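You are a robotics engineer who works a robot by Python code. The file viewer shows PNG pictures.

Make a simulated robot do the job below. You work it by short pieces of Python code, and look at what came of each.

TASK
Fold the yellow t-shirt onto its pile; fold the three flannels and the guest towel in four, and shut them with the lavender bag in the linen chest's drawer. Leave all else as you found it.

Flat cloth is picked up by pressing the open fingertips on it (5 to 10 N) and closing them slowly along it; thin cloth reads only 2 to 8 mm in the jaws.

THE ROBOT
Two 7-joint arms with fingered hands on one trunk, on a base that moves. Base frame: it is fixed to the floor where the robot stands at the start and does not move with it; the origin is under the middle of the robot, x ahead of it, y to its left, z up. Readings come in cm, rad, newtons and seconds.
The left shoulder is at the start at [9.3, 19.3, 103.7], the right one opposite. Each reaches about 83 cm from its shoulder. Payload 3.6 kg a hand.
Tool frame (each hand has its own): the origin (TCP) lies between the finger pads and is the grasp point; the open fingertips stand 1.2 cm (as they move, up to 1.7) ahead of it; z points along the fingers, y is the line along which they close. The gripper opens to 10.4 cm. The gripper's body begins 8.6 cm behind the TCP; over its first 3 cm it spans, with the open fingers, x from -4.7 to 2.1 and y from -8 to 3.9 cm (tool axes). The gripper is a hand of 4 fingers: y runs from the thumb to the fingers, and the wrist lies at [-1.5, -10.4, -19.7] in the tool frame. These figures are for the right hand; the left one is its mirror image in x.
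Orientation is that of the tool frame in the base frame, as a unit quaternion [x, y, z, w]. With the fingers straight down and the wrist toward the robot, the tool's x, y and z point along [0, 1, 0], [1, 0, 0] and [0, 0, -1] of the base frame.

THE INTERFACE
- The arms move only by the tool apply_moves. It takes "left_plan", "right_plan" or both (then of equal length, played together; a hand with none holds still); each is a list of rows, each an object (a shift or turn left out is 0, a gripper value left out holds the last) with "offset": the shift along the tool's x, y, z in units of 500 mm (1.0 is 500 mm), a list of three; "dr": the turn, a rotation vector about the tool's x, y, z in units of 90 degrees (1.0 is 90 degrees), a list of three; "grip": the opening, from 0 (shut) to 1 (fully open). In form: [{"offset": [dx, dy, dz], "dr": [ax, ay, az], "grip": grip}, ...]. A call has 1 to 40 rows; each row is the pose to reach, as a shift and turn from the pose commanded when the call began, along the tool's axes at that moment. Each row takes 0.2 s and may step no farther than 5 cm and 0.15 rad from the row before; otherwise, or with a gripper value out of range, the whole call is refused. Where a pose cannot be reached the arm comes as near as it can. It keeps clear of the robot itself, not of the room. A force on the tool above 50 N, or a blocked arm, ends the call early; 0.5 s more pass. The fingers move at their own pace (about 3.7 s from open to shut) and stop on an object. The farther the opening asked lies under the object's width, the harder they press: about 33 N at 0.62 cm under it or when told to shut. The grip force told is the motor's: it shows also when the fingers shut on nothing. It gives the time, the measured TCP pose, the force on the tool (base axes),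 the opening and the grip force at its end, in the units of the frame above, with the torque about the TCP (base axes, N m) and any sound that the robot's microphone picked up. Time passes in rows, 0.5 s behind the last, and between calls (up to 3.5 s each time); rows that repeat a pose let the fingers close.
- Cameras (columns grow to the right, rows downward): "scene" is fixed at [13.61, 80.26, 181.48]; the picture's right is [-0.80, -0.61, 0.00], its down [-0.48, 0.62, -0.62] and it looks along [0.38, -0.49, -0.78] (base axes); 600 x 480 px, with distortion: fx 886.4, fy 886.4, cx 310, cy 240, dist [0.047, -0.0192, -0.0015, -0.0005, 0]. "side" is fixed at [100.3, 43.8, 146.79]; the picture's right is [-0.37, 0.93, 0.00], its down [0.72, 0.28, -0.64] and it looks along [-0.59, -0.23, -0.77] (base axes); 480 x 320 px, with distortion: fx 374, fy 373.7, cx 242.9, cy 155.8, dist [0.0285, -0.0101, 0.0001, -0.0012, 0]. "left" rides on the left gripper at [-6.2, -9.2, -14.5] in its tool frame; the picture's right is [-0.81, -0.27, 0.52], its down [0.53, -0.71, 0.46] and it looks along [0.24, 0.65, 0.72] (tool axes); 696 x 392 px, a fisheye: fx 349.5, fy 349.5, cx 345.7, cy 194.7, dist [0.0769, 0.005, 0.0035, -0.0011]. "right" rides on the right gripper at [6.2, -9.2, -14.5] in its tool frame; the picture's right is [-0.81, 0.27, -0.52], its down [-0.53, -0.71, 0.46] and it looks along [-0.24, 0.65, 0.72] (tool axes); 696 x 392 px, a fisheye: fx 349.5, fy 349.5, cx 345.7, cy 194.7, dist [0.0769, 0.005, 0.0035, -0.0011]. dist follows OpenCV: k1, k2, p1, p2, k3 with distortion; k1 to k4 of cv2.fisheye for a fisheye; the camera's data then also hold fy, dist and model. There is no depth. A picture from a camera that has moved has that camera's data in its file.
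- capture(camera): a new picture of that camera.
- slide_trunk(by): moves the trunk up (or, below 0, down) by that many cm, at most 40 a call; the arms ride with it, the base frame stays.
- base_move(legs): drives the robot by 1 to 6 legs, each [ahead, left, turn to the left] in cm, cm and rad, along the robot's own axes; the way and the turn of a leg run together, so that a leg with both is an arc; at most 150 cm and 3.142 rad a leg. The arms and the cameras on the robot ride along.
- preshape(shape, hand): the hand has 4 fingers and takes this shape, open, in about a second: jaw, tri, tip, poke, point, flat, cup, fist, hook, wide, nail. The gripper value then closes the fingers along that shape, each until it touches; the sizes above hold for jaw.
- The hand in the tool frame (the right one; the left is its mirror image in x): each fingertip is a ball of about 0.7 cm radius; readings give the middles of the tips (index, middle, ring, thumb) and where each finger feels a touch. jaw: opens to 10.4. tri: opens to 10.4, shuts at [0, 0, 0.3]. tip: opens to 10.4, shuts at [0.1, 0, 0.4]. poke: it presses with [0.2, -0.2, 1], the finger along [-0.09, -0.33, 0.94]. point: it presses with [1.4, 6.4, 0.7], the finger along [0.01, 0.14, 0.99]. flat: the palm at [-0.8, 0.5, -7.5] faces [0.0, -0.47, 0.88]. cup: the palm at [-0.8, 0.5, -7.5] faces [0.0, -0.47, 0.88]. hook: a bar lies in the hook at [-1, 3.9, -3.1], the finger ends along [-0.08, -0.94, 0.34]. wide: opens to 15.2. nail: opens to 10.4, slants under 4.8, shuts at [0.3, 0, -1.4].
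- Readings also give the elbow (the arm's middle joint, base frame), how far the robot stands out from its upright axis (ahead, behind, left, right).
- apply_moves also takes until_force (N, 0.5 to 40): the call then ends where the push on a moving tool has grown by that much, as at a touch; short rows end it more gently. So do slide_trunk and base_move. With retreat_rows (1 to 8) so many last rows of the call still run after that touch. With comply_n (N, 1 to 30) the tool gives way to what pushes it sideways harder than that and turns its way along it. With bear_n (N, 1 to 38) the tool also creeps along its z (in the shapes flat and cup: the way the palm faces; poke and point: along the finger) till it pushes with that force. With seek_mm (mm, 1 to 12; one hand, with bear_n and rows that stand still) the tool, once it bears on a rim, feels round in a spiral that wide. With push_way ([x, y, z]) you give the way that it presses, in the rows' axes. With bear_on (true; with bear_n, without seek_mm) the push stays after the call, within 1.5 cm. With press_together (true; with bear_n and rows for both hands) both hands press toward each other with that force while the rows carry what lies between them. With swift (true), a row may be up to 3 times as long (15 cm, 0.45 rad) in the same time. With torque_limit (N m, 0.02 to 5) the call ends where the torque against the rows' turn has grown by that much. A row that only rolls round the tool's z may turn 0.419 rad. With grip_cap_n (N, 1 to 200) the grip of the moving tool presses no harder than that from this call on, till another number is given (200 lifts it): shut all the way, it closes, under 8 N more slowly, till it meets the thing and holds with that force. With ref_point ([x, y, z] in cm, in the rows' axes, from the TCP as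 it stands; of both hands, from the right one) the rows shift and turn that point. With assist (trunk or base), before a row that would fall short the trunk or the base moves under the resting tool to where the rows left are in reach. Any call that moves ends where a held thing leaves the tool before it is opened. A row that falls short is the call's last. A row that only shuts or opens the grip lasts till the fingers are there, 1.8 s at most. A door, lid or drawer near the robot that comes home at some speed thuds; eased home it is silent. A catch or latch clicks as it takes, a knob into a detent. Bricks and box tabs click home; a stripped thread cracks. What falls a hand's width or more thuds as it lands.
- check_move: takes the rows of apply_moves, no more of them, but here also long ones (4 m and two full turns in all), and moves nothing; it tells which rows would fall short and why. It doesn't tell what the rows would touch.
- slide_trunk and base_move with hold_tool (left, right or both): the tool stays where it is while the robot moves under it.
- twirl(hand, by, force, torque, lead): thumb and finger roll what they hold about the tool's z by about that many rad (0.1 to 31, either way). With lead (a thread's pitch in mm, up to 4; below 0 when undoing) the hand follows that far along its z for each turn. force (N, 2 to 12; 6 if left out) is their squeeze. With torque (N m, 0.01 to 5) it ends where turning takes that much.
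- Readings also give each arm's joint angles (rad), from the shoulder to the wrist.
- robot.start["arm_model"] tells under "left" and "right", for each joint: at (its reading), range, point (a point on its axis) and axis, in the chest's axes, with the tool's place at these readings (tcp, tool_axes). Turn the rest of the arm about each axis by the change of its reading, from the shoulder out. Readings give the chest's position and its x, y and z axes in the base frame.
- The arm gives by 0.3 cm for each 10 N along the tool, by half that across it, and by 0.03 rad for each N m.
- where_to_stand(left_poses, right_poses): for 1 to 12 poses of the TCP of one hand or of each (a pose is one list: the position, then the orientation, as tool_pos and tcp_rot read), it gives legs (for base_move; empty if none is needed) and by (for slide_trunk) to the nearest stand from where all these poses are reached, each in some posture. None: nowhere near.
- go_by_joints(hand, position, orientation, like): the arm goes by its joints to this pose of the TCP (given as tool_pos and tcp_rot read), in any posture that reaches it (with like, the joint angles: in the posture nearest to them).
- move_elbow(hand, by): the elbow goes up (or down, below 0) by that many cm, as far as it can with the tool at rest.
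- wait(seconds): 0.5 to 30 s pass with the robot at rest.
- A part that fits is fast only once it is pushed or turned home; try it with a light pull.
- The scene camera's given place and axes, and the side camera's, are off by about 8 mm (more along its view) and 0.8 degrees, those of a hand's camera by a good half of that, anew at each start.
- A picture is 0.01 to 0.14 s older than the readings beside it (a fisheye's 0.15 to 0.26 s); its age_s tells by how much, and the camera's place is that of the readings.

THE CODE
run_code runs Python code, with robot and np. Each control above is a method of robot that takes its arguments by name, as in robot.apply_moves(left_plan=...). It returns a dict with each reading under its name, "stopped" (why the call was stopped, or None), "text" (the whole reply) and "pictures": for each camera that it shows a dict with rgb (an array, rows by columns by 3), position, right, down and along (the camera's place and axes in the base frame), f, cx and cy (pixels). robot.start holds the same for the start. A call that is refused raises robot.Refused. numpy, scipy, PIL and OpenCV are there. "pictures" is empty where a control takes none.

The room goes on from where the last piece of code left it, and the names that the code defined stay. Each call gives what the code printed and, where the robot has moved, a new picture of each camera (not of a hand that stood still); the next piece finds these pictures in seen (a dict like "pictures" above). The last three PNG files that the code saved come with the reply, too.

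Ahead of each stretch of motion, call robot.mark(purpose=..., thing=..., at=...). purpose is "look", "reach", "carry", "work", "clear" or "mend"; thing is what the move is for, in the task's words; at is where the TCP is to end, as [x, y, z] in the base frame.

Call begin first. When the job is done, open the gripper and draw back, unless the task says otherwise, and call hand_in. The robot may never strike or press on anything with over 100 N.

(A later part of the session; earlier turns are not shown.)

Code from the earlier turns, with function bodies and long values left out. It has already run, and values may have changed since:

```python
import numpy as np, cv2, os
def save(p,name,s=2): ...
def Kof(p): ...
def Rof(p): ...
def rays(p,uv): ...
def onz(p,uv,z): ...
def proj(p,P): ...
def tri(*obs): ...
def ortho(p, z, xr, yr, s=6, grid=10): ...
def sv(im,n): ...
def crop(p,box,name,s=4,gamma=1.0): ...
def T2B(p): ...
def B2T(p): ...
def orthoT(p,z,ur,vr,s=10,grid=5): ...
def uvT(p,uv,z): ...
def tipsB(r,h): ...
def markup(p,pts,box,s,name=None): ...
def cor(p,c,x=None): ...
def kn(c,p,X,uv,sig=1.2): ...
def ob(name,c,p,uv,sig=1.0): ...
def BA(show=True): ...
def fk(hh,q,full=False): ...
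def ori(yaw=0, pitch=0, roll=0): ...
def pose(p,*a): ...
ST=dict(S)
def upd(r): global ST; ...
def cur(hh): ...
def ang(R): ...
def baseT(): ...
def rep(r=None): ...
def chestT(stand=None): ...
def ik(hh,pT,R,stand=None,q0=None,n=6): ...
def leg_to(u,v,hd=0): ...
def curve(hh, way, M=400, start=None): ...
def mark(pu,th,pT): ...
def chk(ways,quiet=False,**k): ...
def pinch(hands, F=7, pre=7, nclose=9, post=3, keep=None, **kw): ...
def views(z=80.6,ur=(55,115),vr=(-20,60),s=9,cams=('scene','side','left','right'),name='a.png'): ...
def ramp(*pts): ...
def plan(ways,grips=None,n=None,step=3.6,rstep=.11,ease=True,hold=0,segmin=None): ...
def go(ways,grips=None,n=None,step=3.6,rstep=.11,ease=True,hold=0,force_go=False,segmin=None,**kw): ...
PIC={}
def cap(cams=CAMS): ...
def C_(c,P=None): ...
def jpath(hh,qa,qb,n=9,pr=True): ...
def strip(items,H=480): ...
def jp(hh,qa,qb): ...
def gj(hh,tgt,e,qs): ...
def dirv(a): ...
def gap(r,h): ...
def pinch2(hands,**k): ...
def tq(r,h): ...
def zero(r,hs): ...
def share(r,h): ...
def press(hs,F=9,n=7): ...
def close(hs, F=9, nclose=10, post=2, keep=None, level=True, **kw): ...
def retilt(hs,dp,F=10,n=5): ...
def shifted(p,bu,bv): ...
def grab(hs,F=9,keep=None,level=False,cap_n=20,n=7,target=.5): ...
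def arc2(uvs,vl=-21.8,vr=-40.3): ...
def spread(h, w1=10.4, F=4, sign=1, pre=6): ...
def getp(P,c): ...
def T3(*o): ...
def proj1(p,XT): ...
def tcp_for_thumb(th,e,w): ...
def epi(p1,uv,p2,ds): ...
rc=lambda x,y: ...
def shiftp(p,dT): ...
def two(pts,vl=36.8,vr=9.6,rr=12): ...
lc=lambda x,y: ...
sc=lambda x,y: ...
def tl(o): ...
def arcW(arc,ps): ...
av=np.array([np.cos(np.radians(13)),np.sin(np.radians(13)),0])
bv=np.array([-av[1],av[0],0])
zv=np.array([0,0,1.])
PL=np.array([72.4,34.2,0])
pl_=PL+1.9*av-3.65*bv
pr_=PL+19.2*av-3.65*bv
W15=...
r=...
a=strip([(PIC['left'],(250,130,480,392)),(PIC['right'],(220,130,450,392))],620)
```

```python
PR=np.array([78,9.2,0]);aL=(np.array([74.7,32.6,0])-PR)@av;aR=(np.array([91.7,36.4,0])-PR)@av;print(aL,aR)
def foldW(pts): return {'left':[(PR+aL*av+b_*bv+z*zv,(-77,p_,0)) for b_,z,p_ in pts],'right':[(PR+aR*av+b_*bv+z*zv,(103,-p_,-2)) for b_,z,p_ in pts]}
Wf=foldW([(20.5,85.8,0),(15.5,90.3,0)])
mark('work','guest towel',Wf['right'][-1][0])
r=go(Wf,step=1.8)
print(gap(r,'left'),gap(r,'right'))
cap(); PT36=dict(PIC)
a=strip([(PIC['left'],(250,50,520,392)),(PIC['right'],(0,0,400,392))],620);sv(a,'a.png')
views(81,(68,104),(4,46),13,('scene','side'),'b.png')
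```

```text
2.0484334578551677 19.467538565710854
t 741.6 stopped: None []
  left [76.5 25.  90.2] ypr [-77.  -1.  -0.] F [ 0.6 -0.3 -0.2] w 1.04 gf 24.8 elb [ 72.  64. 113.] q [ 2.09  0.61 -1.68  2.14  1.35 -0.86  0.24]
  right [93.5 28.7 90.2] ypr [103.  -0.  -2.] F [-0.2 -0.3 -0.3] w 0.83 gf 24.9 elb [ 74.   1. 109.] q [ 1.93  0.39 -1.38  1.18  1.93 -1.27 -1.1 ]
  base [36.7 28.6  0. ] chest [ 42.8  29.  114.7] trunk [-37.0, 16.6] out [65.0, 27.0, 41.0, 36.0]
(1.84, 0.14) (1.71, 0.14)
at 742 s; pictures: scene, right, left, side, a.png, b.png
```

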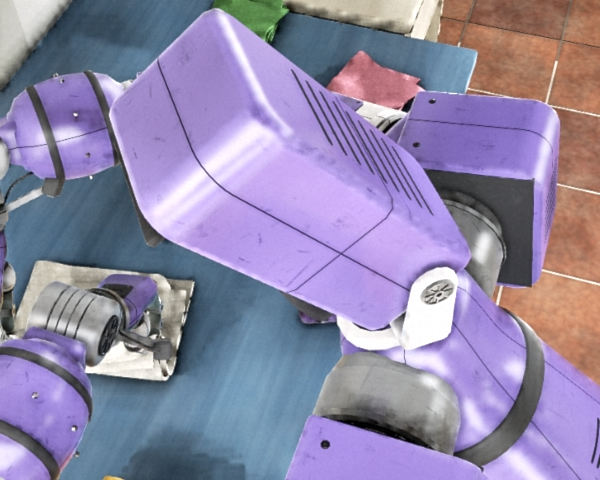

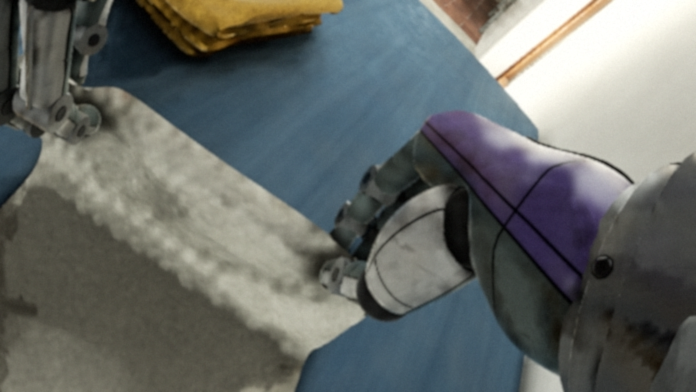

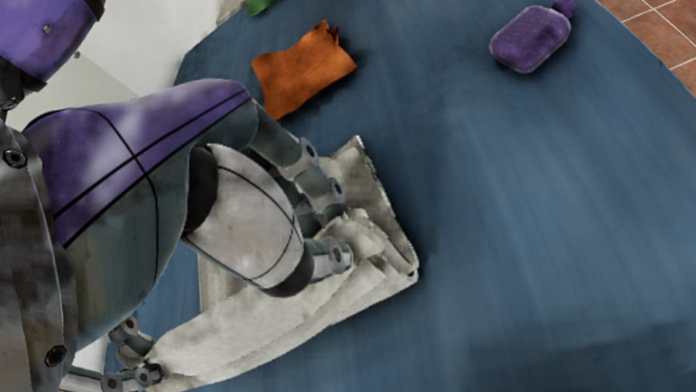

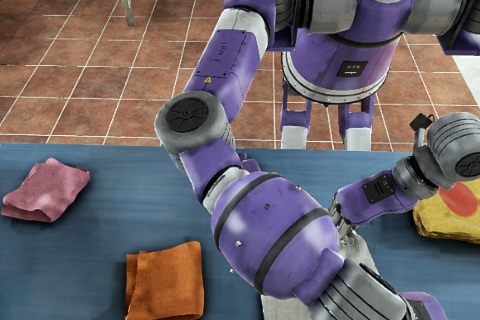

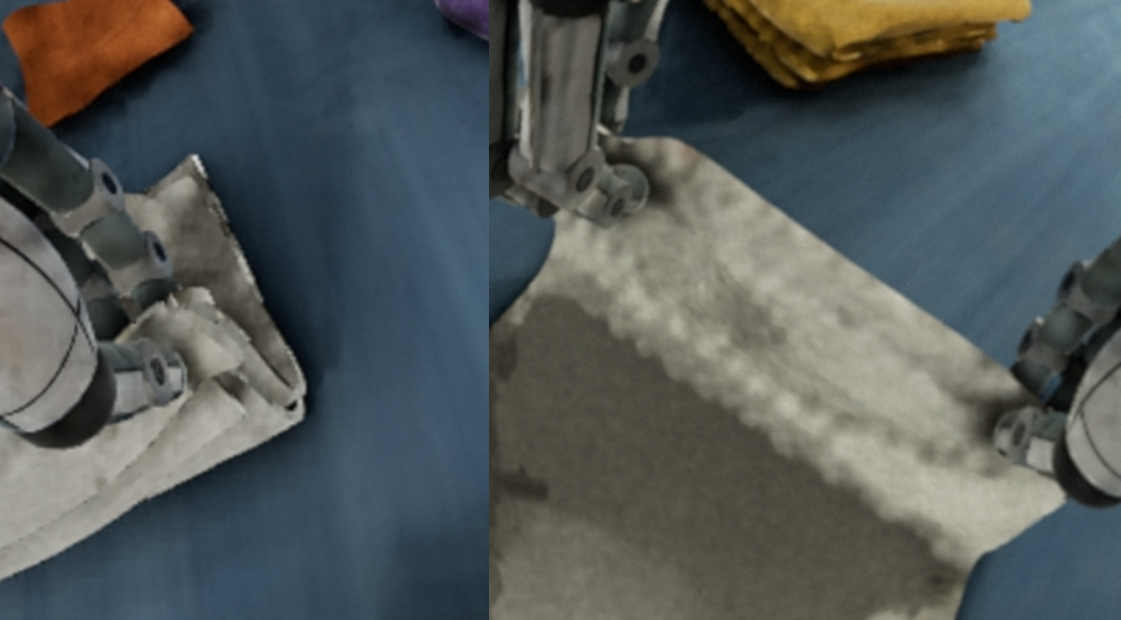

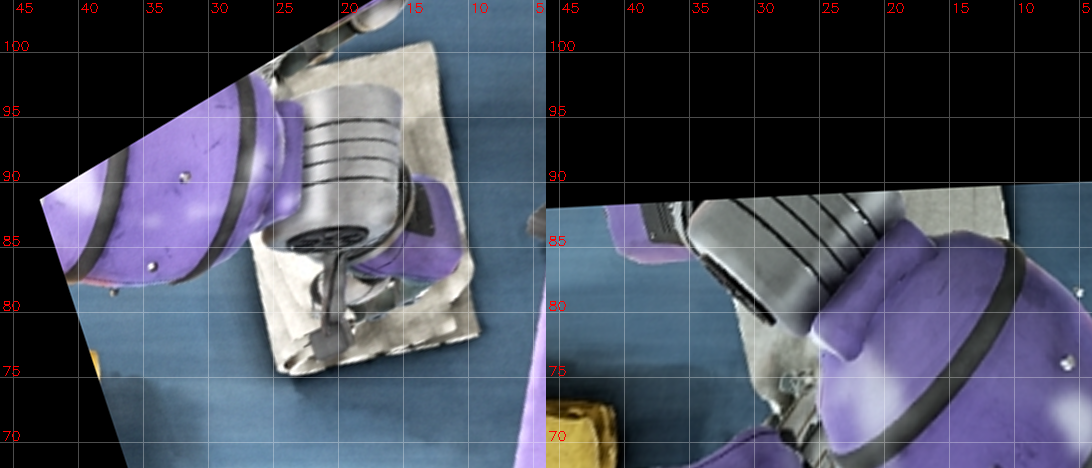

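```python
Wf=foldW([(12,88.8,0),(8.8,85.8,0)])
mark('work','guest towel',Wf['right'][-1][0])
r=go(Wf,step=1.6)
print(gap(r,'left'),gap(r,'right'))
cap(); PT37=dict(PIC)
a=strip([(PIC['left'],(250,50,520,392)),(PIC['right'],(0,0,400,392))],620);sv(a,'a.png')
views(81.5,(68,104),(0,36),14,('scene','side','left','right'),'b.png')
```

```text
t 743.6 stopped: None []
  left [78.  18.2 85.8] ypr [-77.  -0.   0.] F [ 0.4  0.1 -0.1] w 1.04 gf 24.7 elb [ 74.  57. 110.] q [ 1.99  0.37 -1.72  1.93  1.22 -0.81  0.32]
  right [95.  22.1 85.8] ypr [103.  -0.  -2.] F [-0.1 -0.2  0. ] w 0.83 gf 25.4 elb [ 73.  -2. 107.] q [ 1.85  0.48 -1.38  1.1   1.94 -1.29 -1.3 ]
  base [36.7 28.6  0. ] chest [ 42.8  29.  114.8] trunk [-37.0, 16.6] out [66.0, 27.0, 34.0, 38.0]
(1.84, 0.14) (1.71, 0.14)
at 744 s; pictures: scene, right, left, side, a.png, b.png
```

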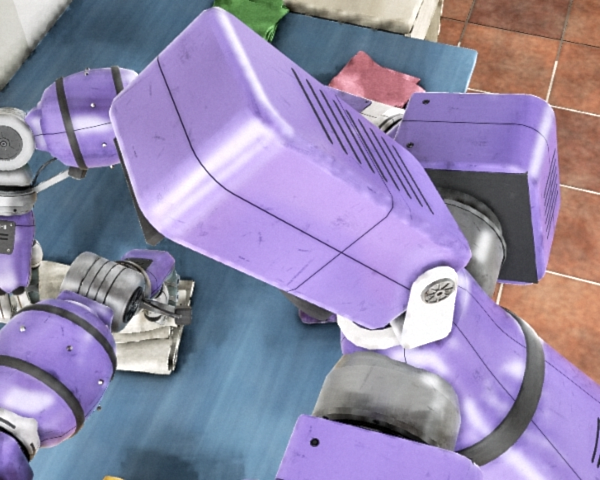

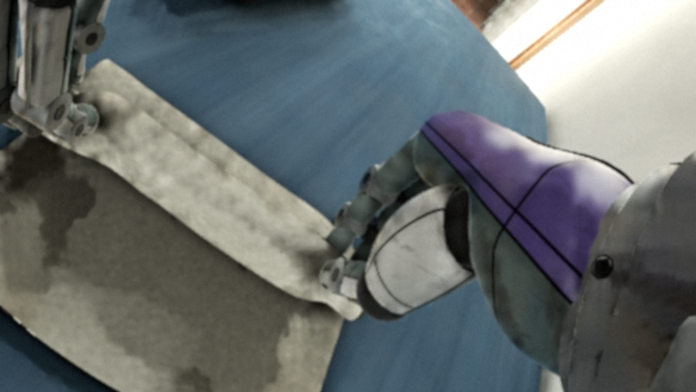

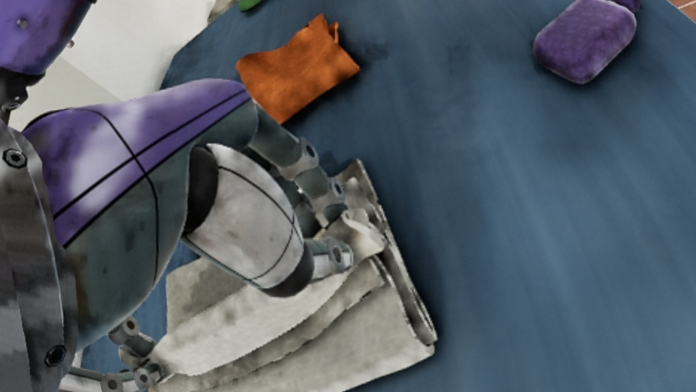

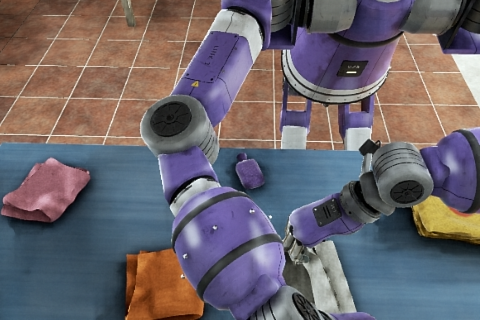

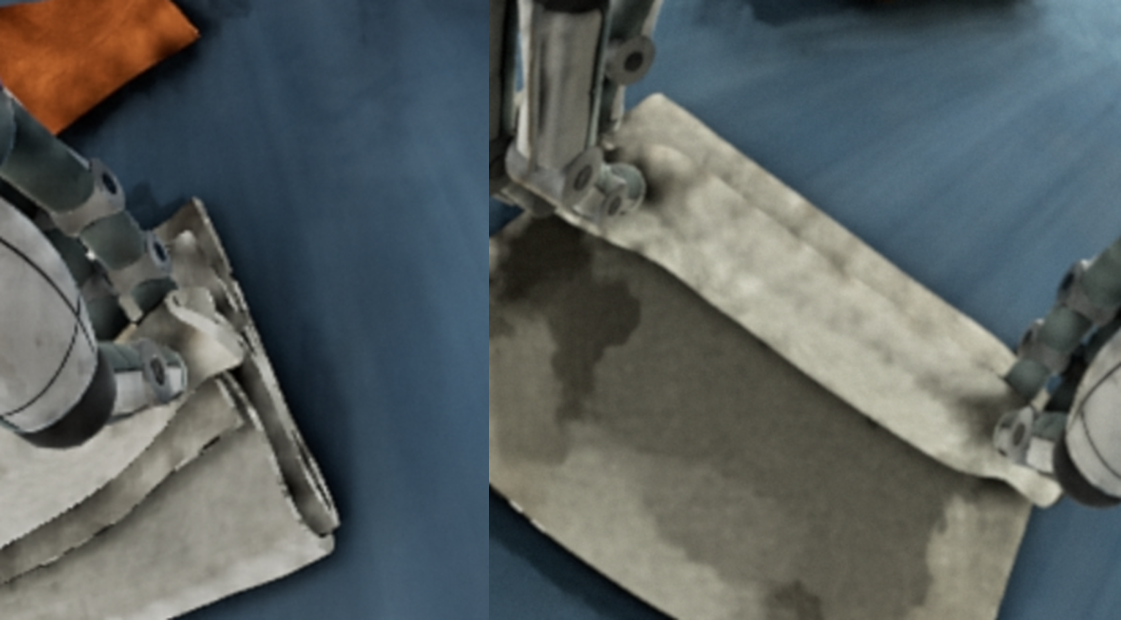

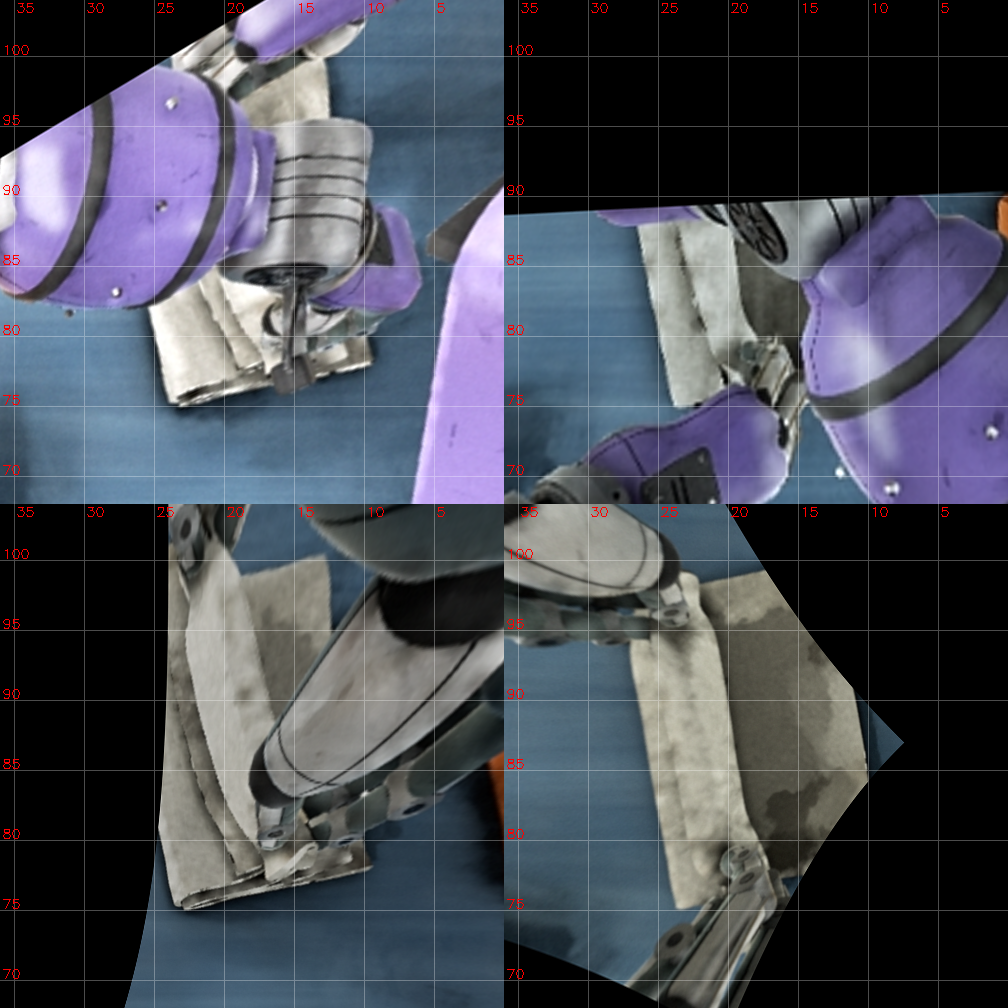

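```python
Wf=foldW([(8.2,86.8,0),(5.0,87,0)])
mark('clear','guest towel',Wf['right'][-1][0])
g=ramp((0,1.2),(1,5.5),(2,6.5))
r=go(Wf,grips={'left':g,'right':g},segmin=[8,4],ease=False)
cap(); PT38=dict(PIC)
a=strip([(PIC['left'],(250,50,520,392)),(PIC['right'],(0,0,400,392))],620);sv(a,'a.png')
views(81.5,(68,104),(0,36),14,('scene','side','left','right'),'b.png')
```

```text
t 746.4 stopped: None []
  left [78.9 14.5 87. ] ypr [-77.   0.   0.] F [ 0.4 -0.1  0. ] w 6.42 gf 0.1 elb [ 75.  54. 110.] q [ 2.    0.26 -1.69  1.83  1.25 -0.83  0.31]
  right [95.8 18.5 87. ] ypr [103.  -0.  -2.] F [ 0.2 -0.2  0. ] w 6.45 gf 0.0 elb [ 72.  -3. 108.] q [ 1.86  0.52 -1.34  1.05  1.96 -1.36 -1.36]
  base [36.7 28.6  0. ] chest [ 42.7  29.  114.8] trunk [-37.0, 16.6] out [67.0, 27.0, 30.0, 39.0]
at 746 s; pictures: scene, right, left, side, a.png, b.png
```

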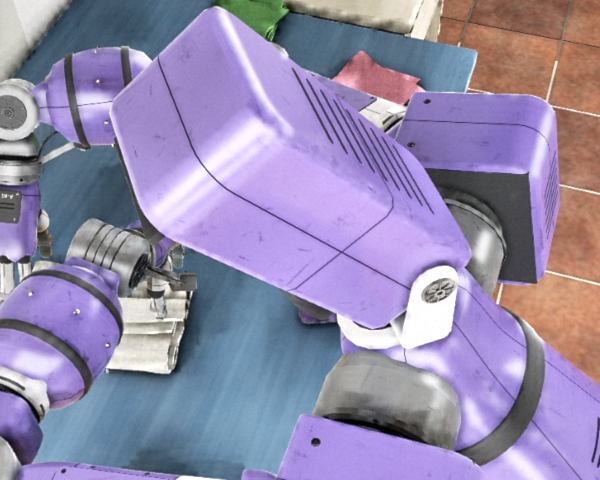

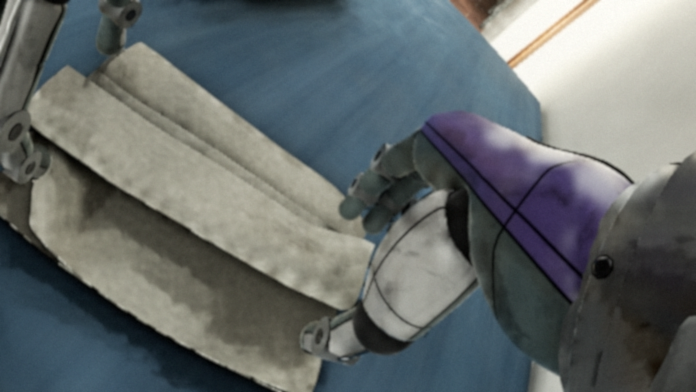

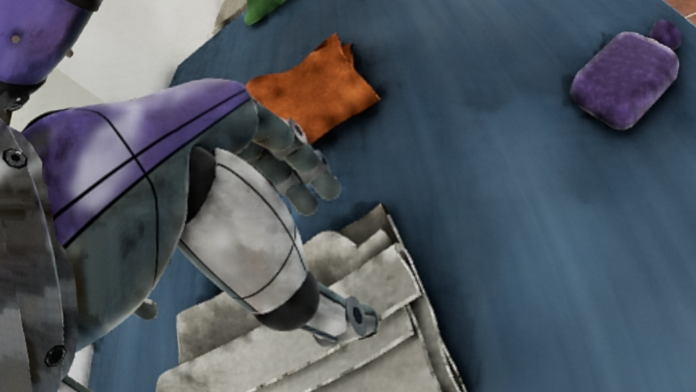

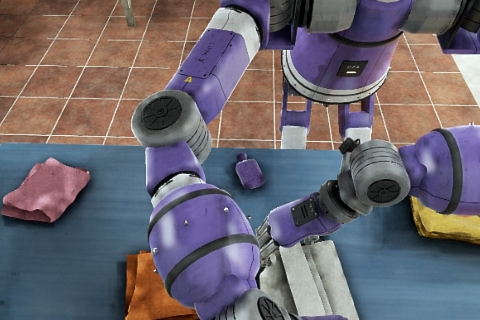

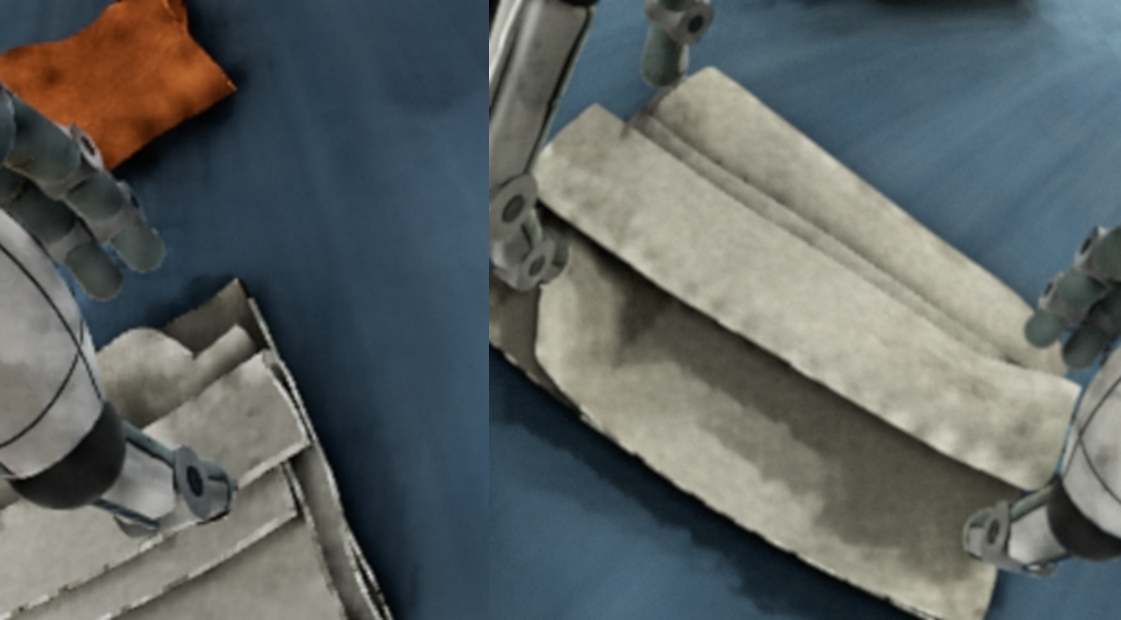

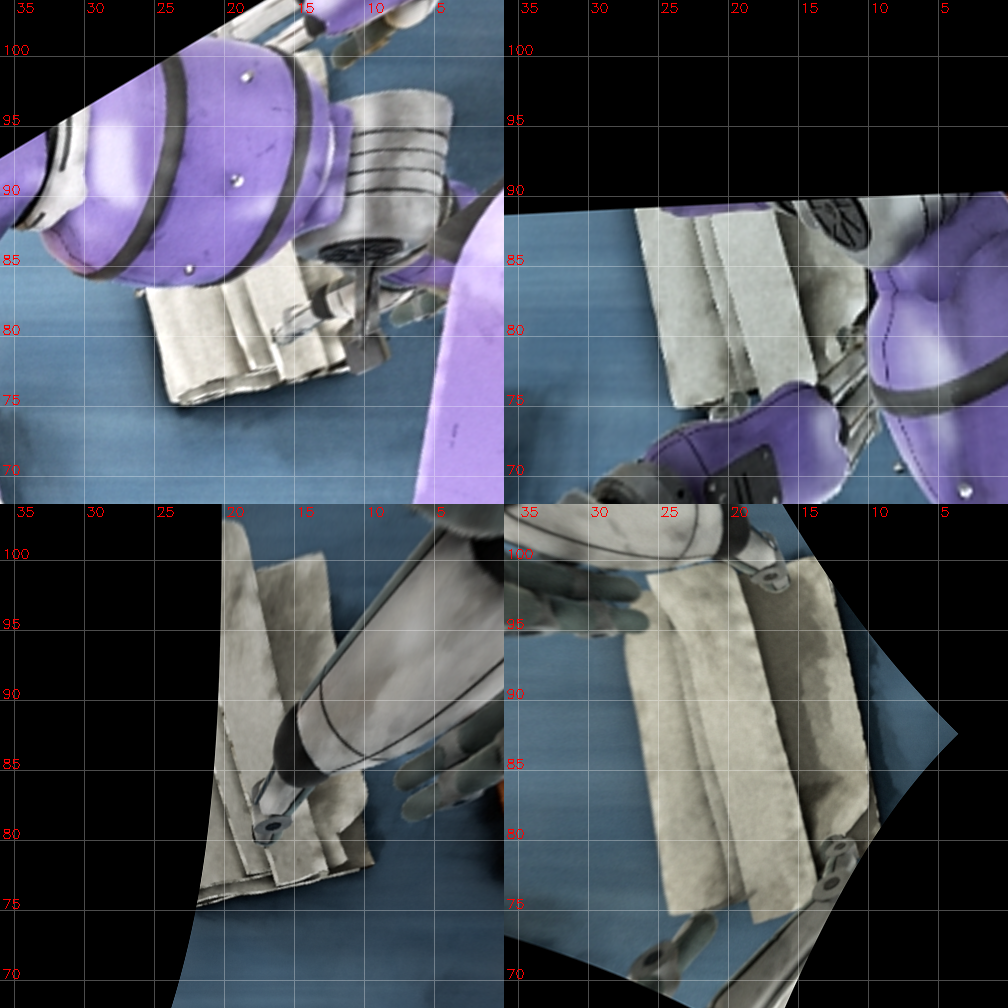

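```python
def fw(pl,pr): return {'left':[(PR+a_*av+b_*bv+z*zv,(-77,0,0)) for a_,b_,z in pl],'right':[(PR+a_*av+b_*bv+z*zv,(103,0,-2)) for a_,b_,z in pr]}
Wb=fw([(2.3,11.5,87.3),(2.6,12.6,85.5),(2.6,12.6,83.0)],[(18.5,10.8,87.5),(18.2,11.8,85.7),(18.2,11.8,83.2)])
mark('mend','guest towel',Wb['right'][-1][0])
g=ramp((0,6.4),(1,1.6),(2,.4))
r=go(Wb,grips={'left':g,'right':g},segmin=[8,3,3],ease=False)
for h in('left','right'): print([[round(float((t-PR)@av),1),round(float((t-PR)@bv),1),round(float(t[2]),1)] for t in B2T(tipsB(r,h))])
cap(); PT39=dict(PIC)
a=strip([(PIC['left'],(200,100,480,392)),(PIC['right'],(0,0,400,392))],620);sv(a,'a.png')
```

```text
t 749.7 stopped: None []
  left [77.6 22.1 83. ] ypr [-77.  -0.  -0.] F [0.3 0.4 0.5] w 0.29 gf 0.1 elb [ 73.  61. 108.] q [ 1.93  0.5  -1.74  1.99  1.18 -0.77  0.26]
  right [93.1 24.7 83.2] ypr [103.  -0.  -2.] F [ 0.1 -0.4  0.1] w 0.34 gf 0.0 elb [ 72.  -2. 105.] q [ 1.8   0.47 -1.38  1.18  1.89 -1.22 -1.23]
  base [36.7 28.6  0. ] chest [ 42.8  29.  114.7] trunk [-37.0, 16.6] out [65.0, 27.0, 38.0, 38.0]
[[2.0, 11.9, 82.5], [3.6, 11.9, 82.6], [5.2, 11.8, 83.0], [2.5, 13.5, 82.6]]
[[17.6, 12.5, 82.8], [19.3, 12.6, 82.9], [20.9, 12.7, 83.3], [18.2, 10.7, 82.9]]
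at 750 s; pictures: scene, right, left, side, a.png
```

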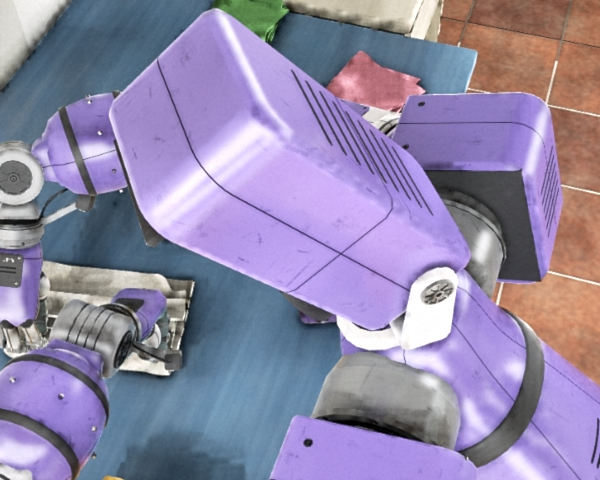

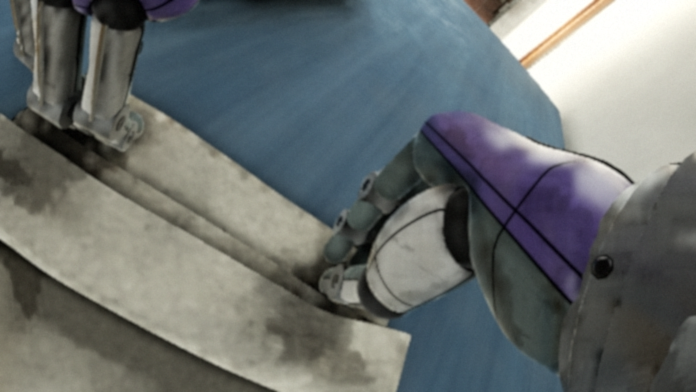

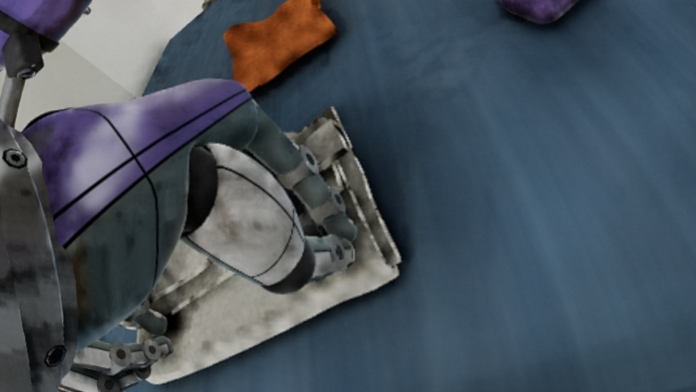

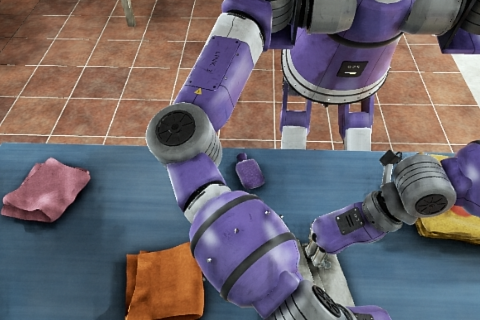

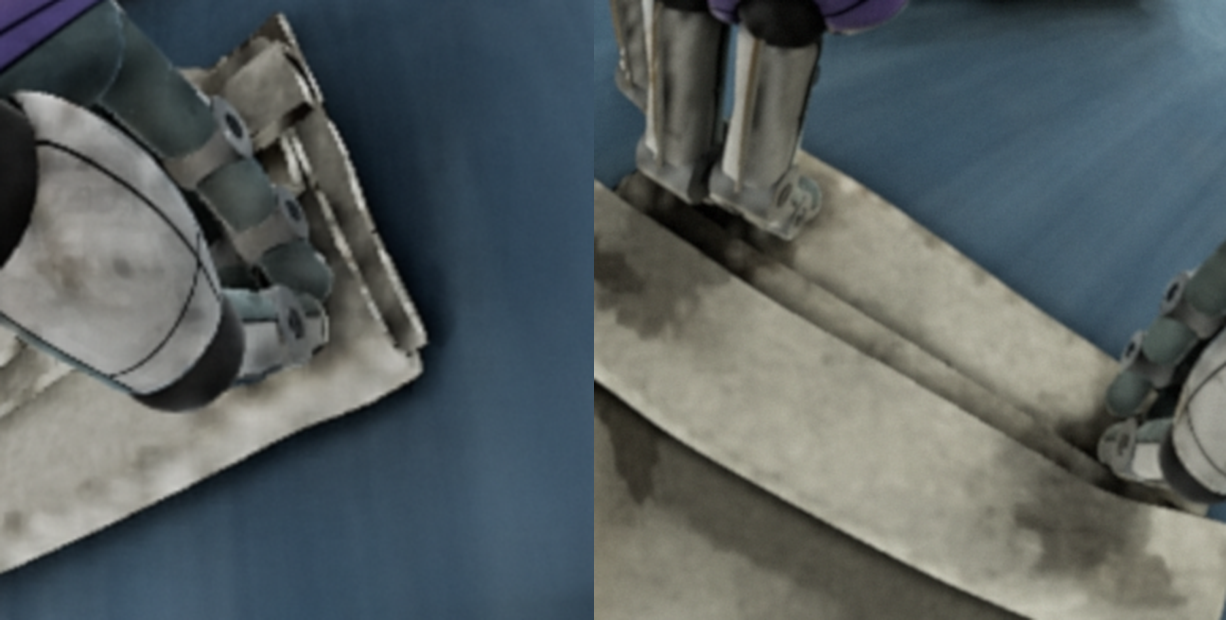

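```python
pl={}
for h,sg in (('left',1),('right',-1)):
    w=ST[h+'_width'];n=18;w1=9.8
    rows=[{'offset':[0,0,0]} for _ in range(6)]
    rows+=[{'offset':[0,sg*(w1-w)/2*i/n/50,0],'dr':[-sg*1.2*min(1,i/4)/90,0,0],'grip':float((w+(w1-w)*i/n)/10.4)} for i in range(1,n+1)]
    pl[h+'_plan']=rows+[dict(rows[-1])]
mark('mend','guest towel',PR+18.2*av+7*bv+82.4*zv)
r=robot.apply_moves(**pl,bear_n=3.5);rep(r)
cap(); PT40=dict(PIC)
a=strip([(PIC['left'],(200,50,520,392)),(PIC['right'],(0,0,400,392))],620);sv(a,'a.png')
views(81.5,(68,104),(0,36),14,('scene','side','left','right'),'b.png')
```

```text
t 755.2 stopped: None []
  left [78.7 17.4 82.3] ypr [-77.   1.  -0.] F [0.6 0.1 2.5] w 9.67 gf 0.0 elb [ 74.  57. 107.] q [ 1.89  0.36 -1.72  1.86  1.15 -0.76  0.27]
  right [94.2 20.1 82.4] ypr [103.  -1.  -2.] F [ 0.3 -0.6  1.3] w 9.39 gf 0.1 elb [ 72.  -3. 105.] q [ 1.78  0.52 -1.35  1.12  1.89 -1.28 -1.34]
  base [36.7 28.6  0. ] chest [ 42.7  29.  114.7] trunk [-37.0, 16.6] out [65.0, 27.0, 33.0, 39.0]
at 756 s; pictures: scene, right, left, side, a.png, b.png
```

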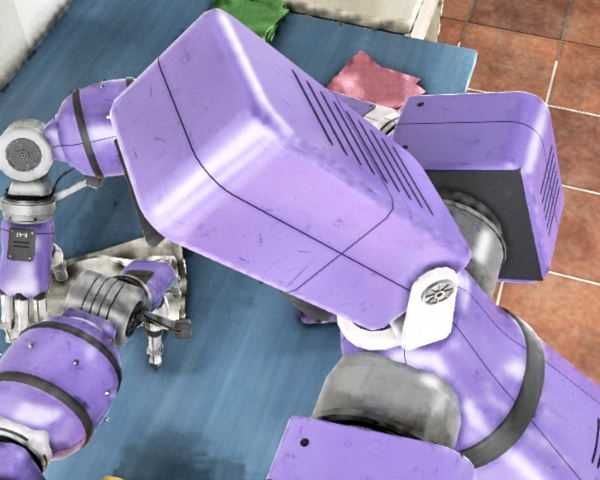

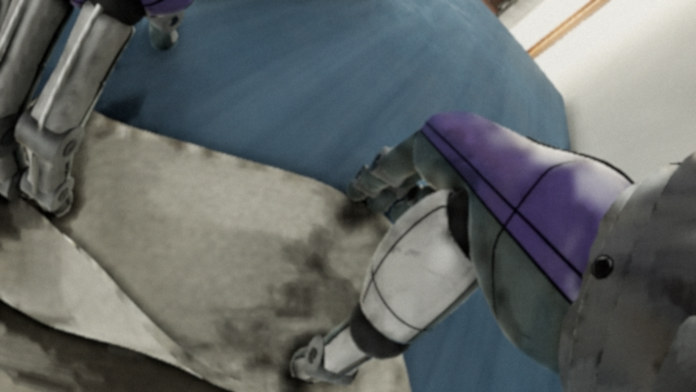

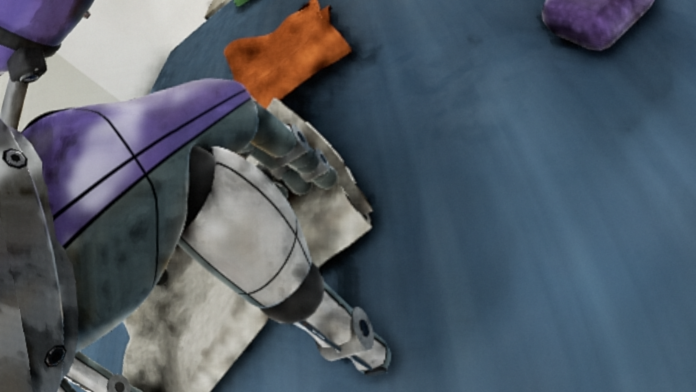

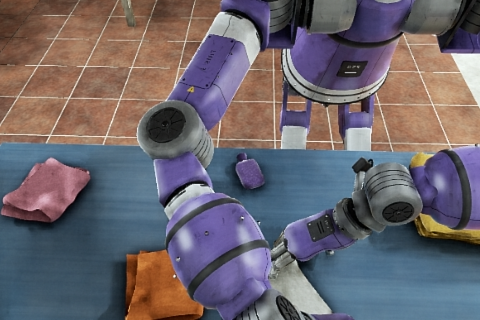

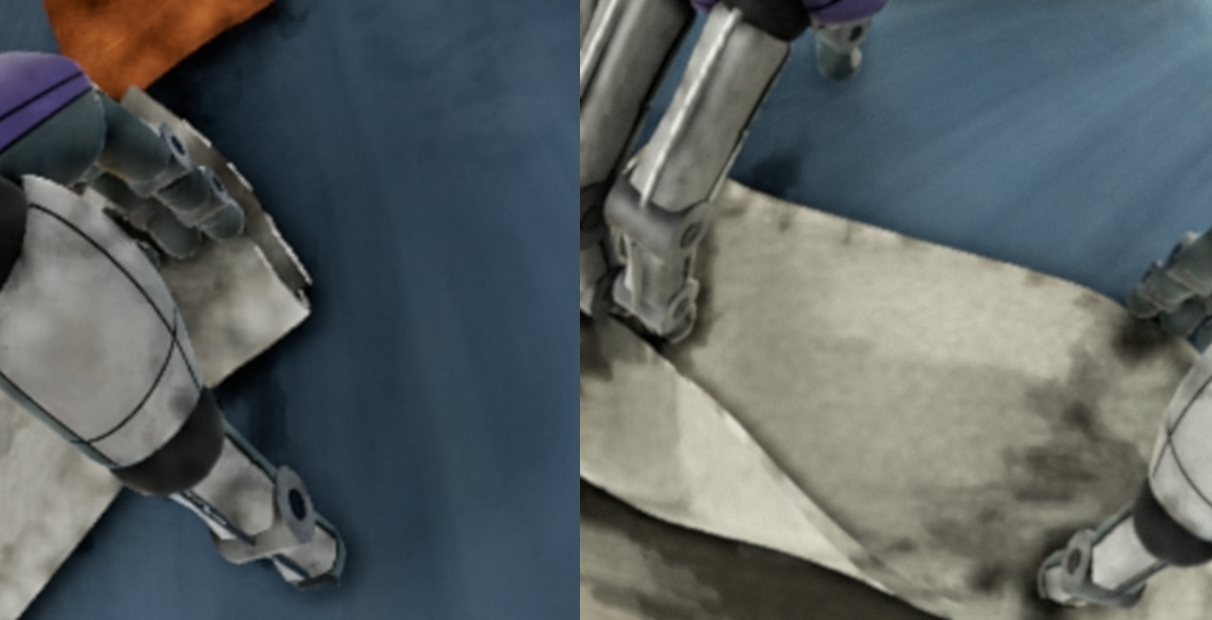

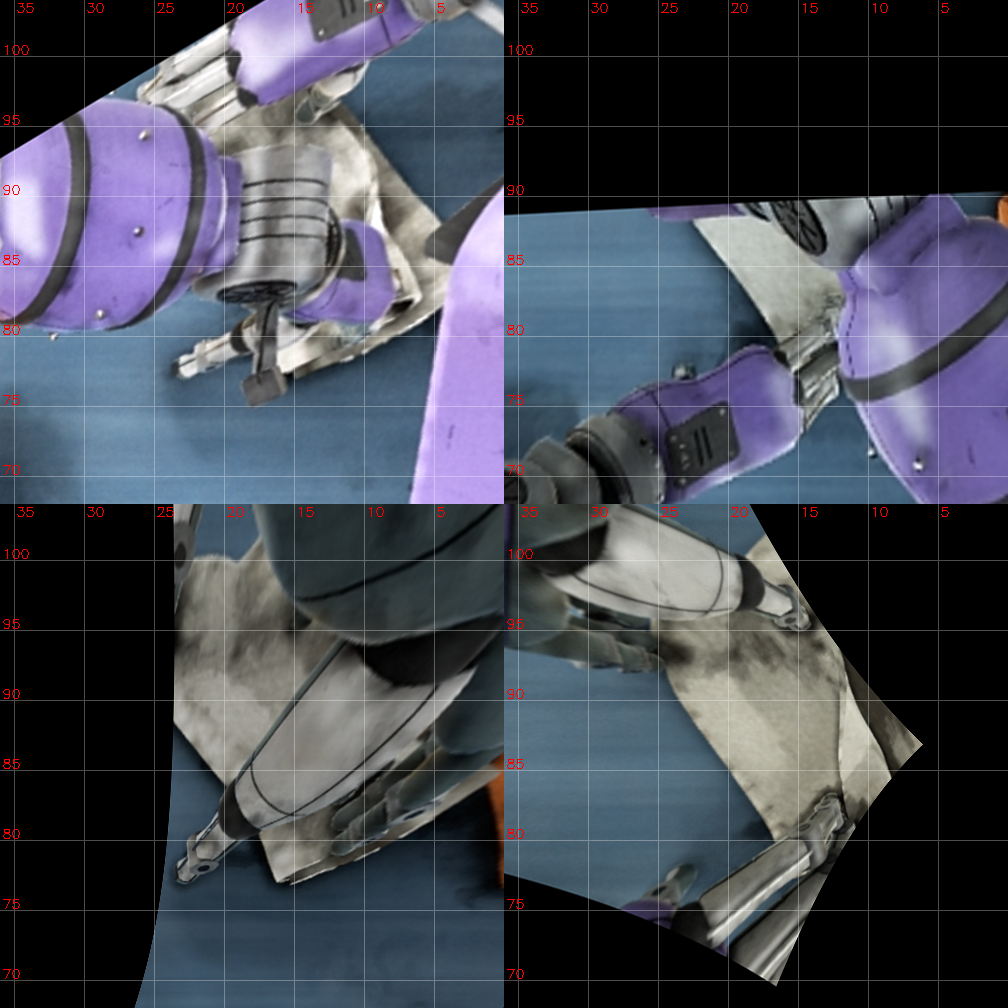

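```python
r=robot.apply_moves(right_plan=[{'offset':[0,0,0]} for _ in range(5)],bear_n=6,bear_on=True);rep(r)
p0=B2T(cur('left')[0]);d=np.array([np.cos(np.radians(-68)),np.sin(np.radians(-68)),0])
mark('mend','guest towel',p0+d*7+[0,0,2])
r=go({'left':[(p0+[0,0,.8]+d*.3,(-77,1,0)),(p0+d*4+[0,0,1.2],(-77,0,0)),(p0+d*7+[0,0,2],(-77,-2,0))]},segmin=[2,4,3],ease=False)
cap(); PT41=dict(PIC)
a=strip([(PIC['left'],(200,50,520,392)),(PIC['right'],(0,0,400,392))],620);sv(a,'a.png')
views(81.5,(68,104),(-6,30),14,('scene','side','left','right'),'b.png')
```

```text
t 759.7 stopped: None []
  left [78.7 17.4 82.3] ypr [-77.   1.  -0.] F [ 0.1 -0.4  3.3] w 9.52 gf 0.0 elb [ 74.  57. 107.] q [ 1.89  0.36 -1.72  1.86  1.15 -0.76  0.27]
  right [94.2 20.1 82.1] ypr [103.  -1.  -2.] F [ 0.5 -0.4  3.9] w 9.05 gf 0.1 elb [ 72.  -3. 105.] q [ 1.78  0.51 -1.35  1.11  1.89 -1.28 -1.34]
  base [36.7 28.6  0. ] chest [ 42.7  29.  114.7] trunk [-37.0, 16.6] out [66.0, 27.0, 33.0, 39.0]
t 762.9 stopped: None []
  left [81.4 10.9 84.2] ypr [-77.  -2.  -0.] F [ 0.3 -0.   0. ] w 9.52 gf 0.0 elb [ 75.  49. 108.] q [ 1.94  0.11 -1.69  1.57  1.31 -0.84  0.18]
  right [94.2 20.1 82. ] ypr [103.  -1.  -2.] F [-0.3 -0.4  5.8] w 8.87 gf 0.0 elb [ 72.  -3. 105.] q [ 1.78  0.51 -1.36  1.11  1.89 -1.28 -1.34]
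  base [36.7 28.6  0. ] chest [ 42.7  29.  114.7] trunk [-37.0, 16.6] out [66.0, 27.0, 26.0, 39.0]
at 764 s; pictures: scene, right, left, side, a.png, b.png
```

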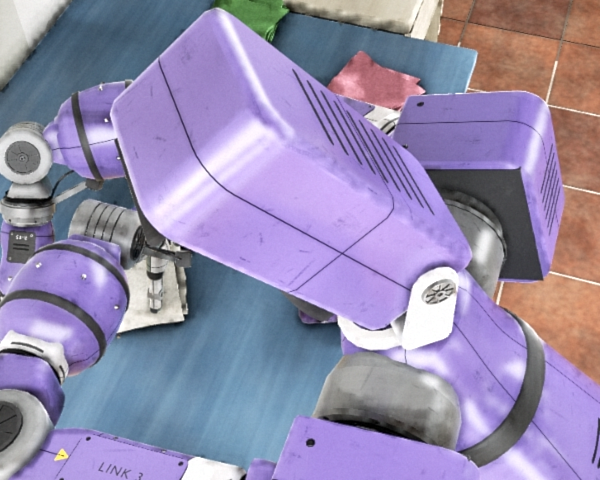

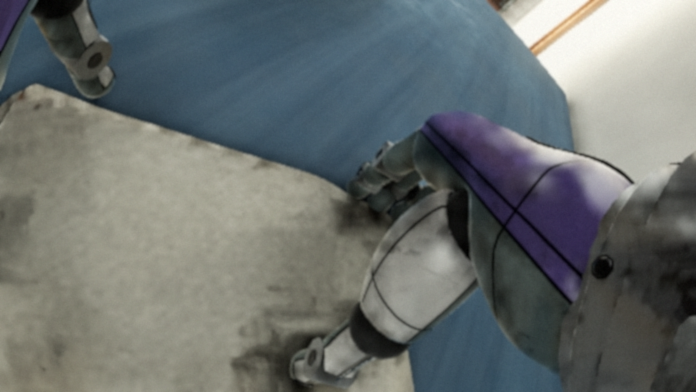

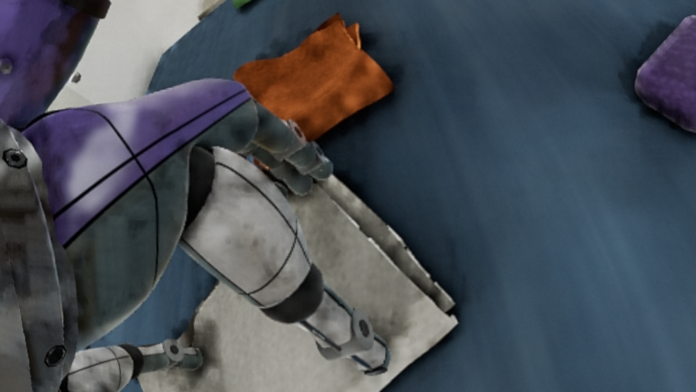

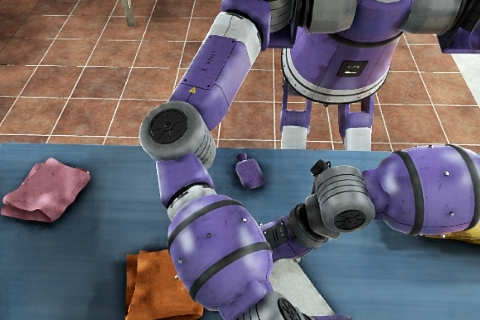

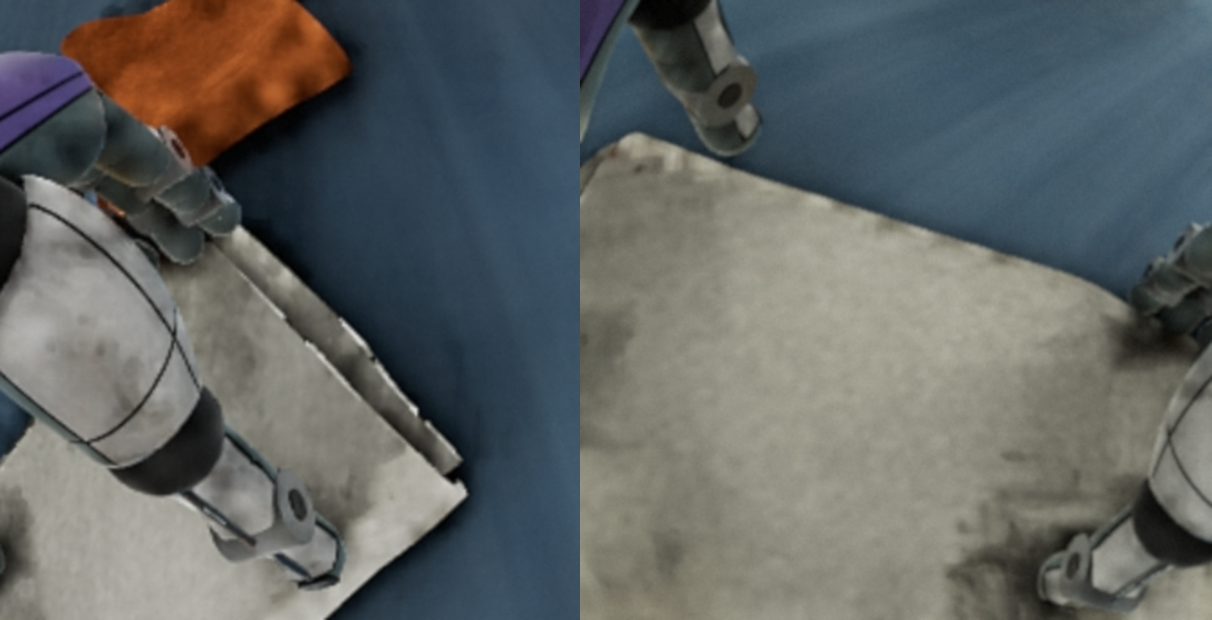

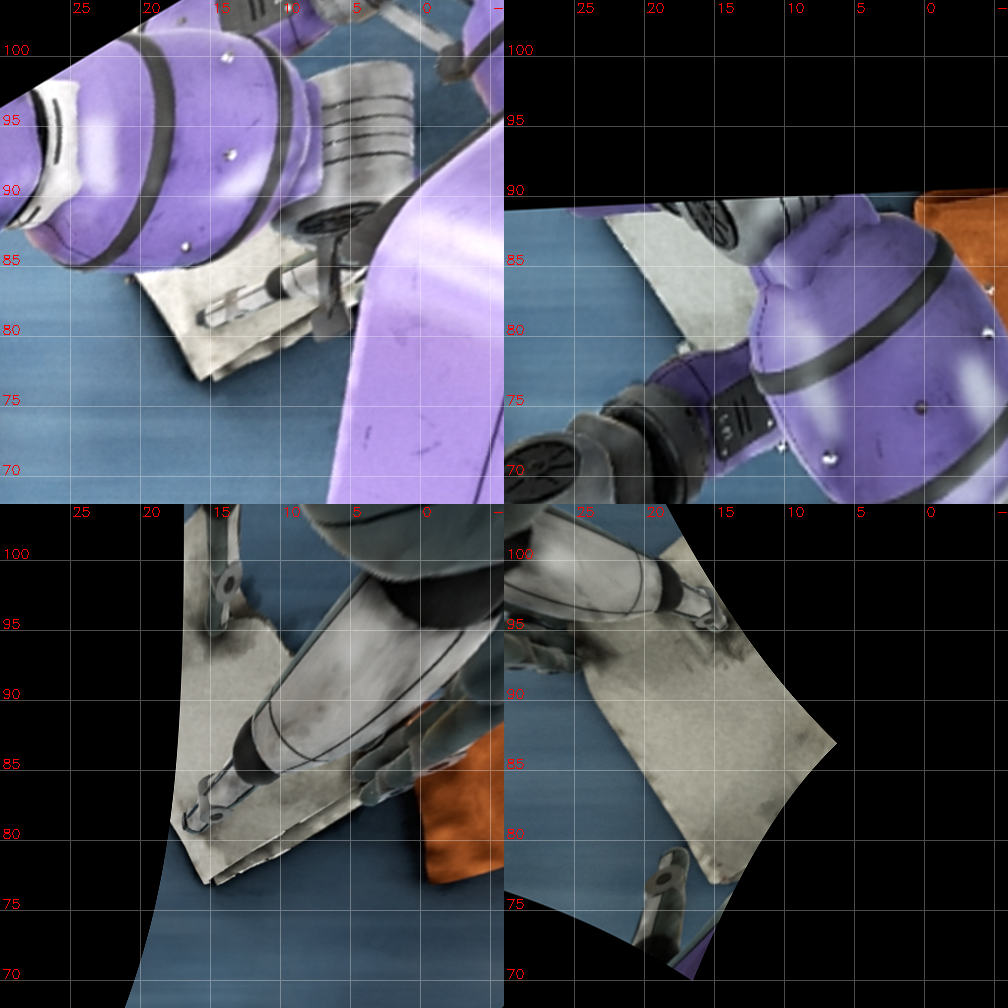

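```python
W16={'left':[((81.4,13,89),(-72,0,0)),((82,32,98),(-35,8,0))],'right':[((94.2,19.5,87.5),(98,0,-2)),((88,0,98),(45,8,0))]}
print(chk(W16))
mark('clear','guest towel',(88,0,98))
r=go(W16,grips={'left':ramp((0,9.5),(1,9.5),(2,6)),'right':ramp((0,9),(1,9),(2,6))})
cap(); PT42=dict(PIC)
views(81.5,(68,108),(-6,34),13,('scene','side','left','right'),'b.png')
```

```text
13 rows: ['every row is in reach']
True
t 769.6 stopped: None []
  left [82.  32.  98.1] ypr [-35.   8.   0.] F [ 0.4 -0.3  0. ] w 6.06 gf 0.1 elb [ 68.  69. 115.] q [ 2.13  0.82 -1.51  2.34  0.99 -1.16  1.03]
  right [88.  -0.1 97.9] ypr [45.  8.  0.] F [ 0.1 -0.3 -0.1] w 6.03 gf 0.1 elb [ 53. -20. 113.] q [ 1.84  1.39 -1.2   1.85  1.85 -0.95 -0.41]
  base [36.7 28.6  0. ] chest [ 42.8  29.  114.8] trunk [-37.0, 16.6] out [58.0, 27.0, 46.0, 56.0]
at 770 s; pictures: scene, right, left, side, b.png
```

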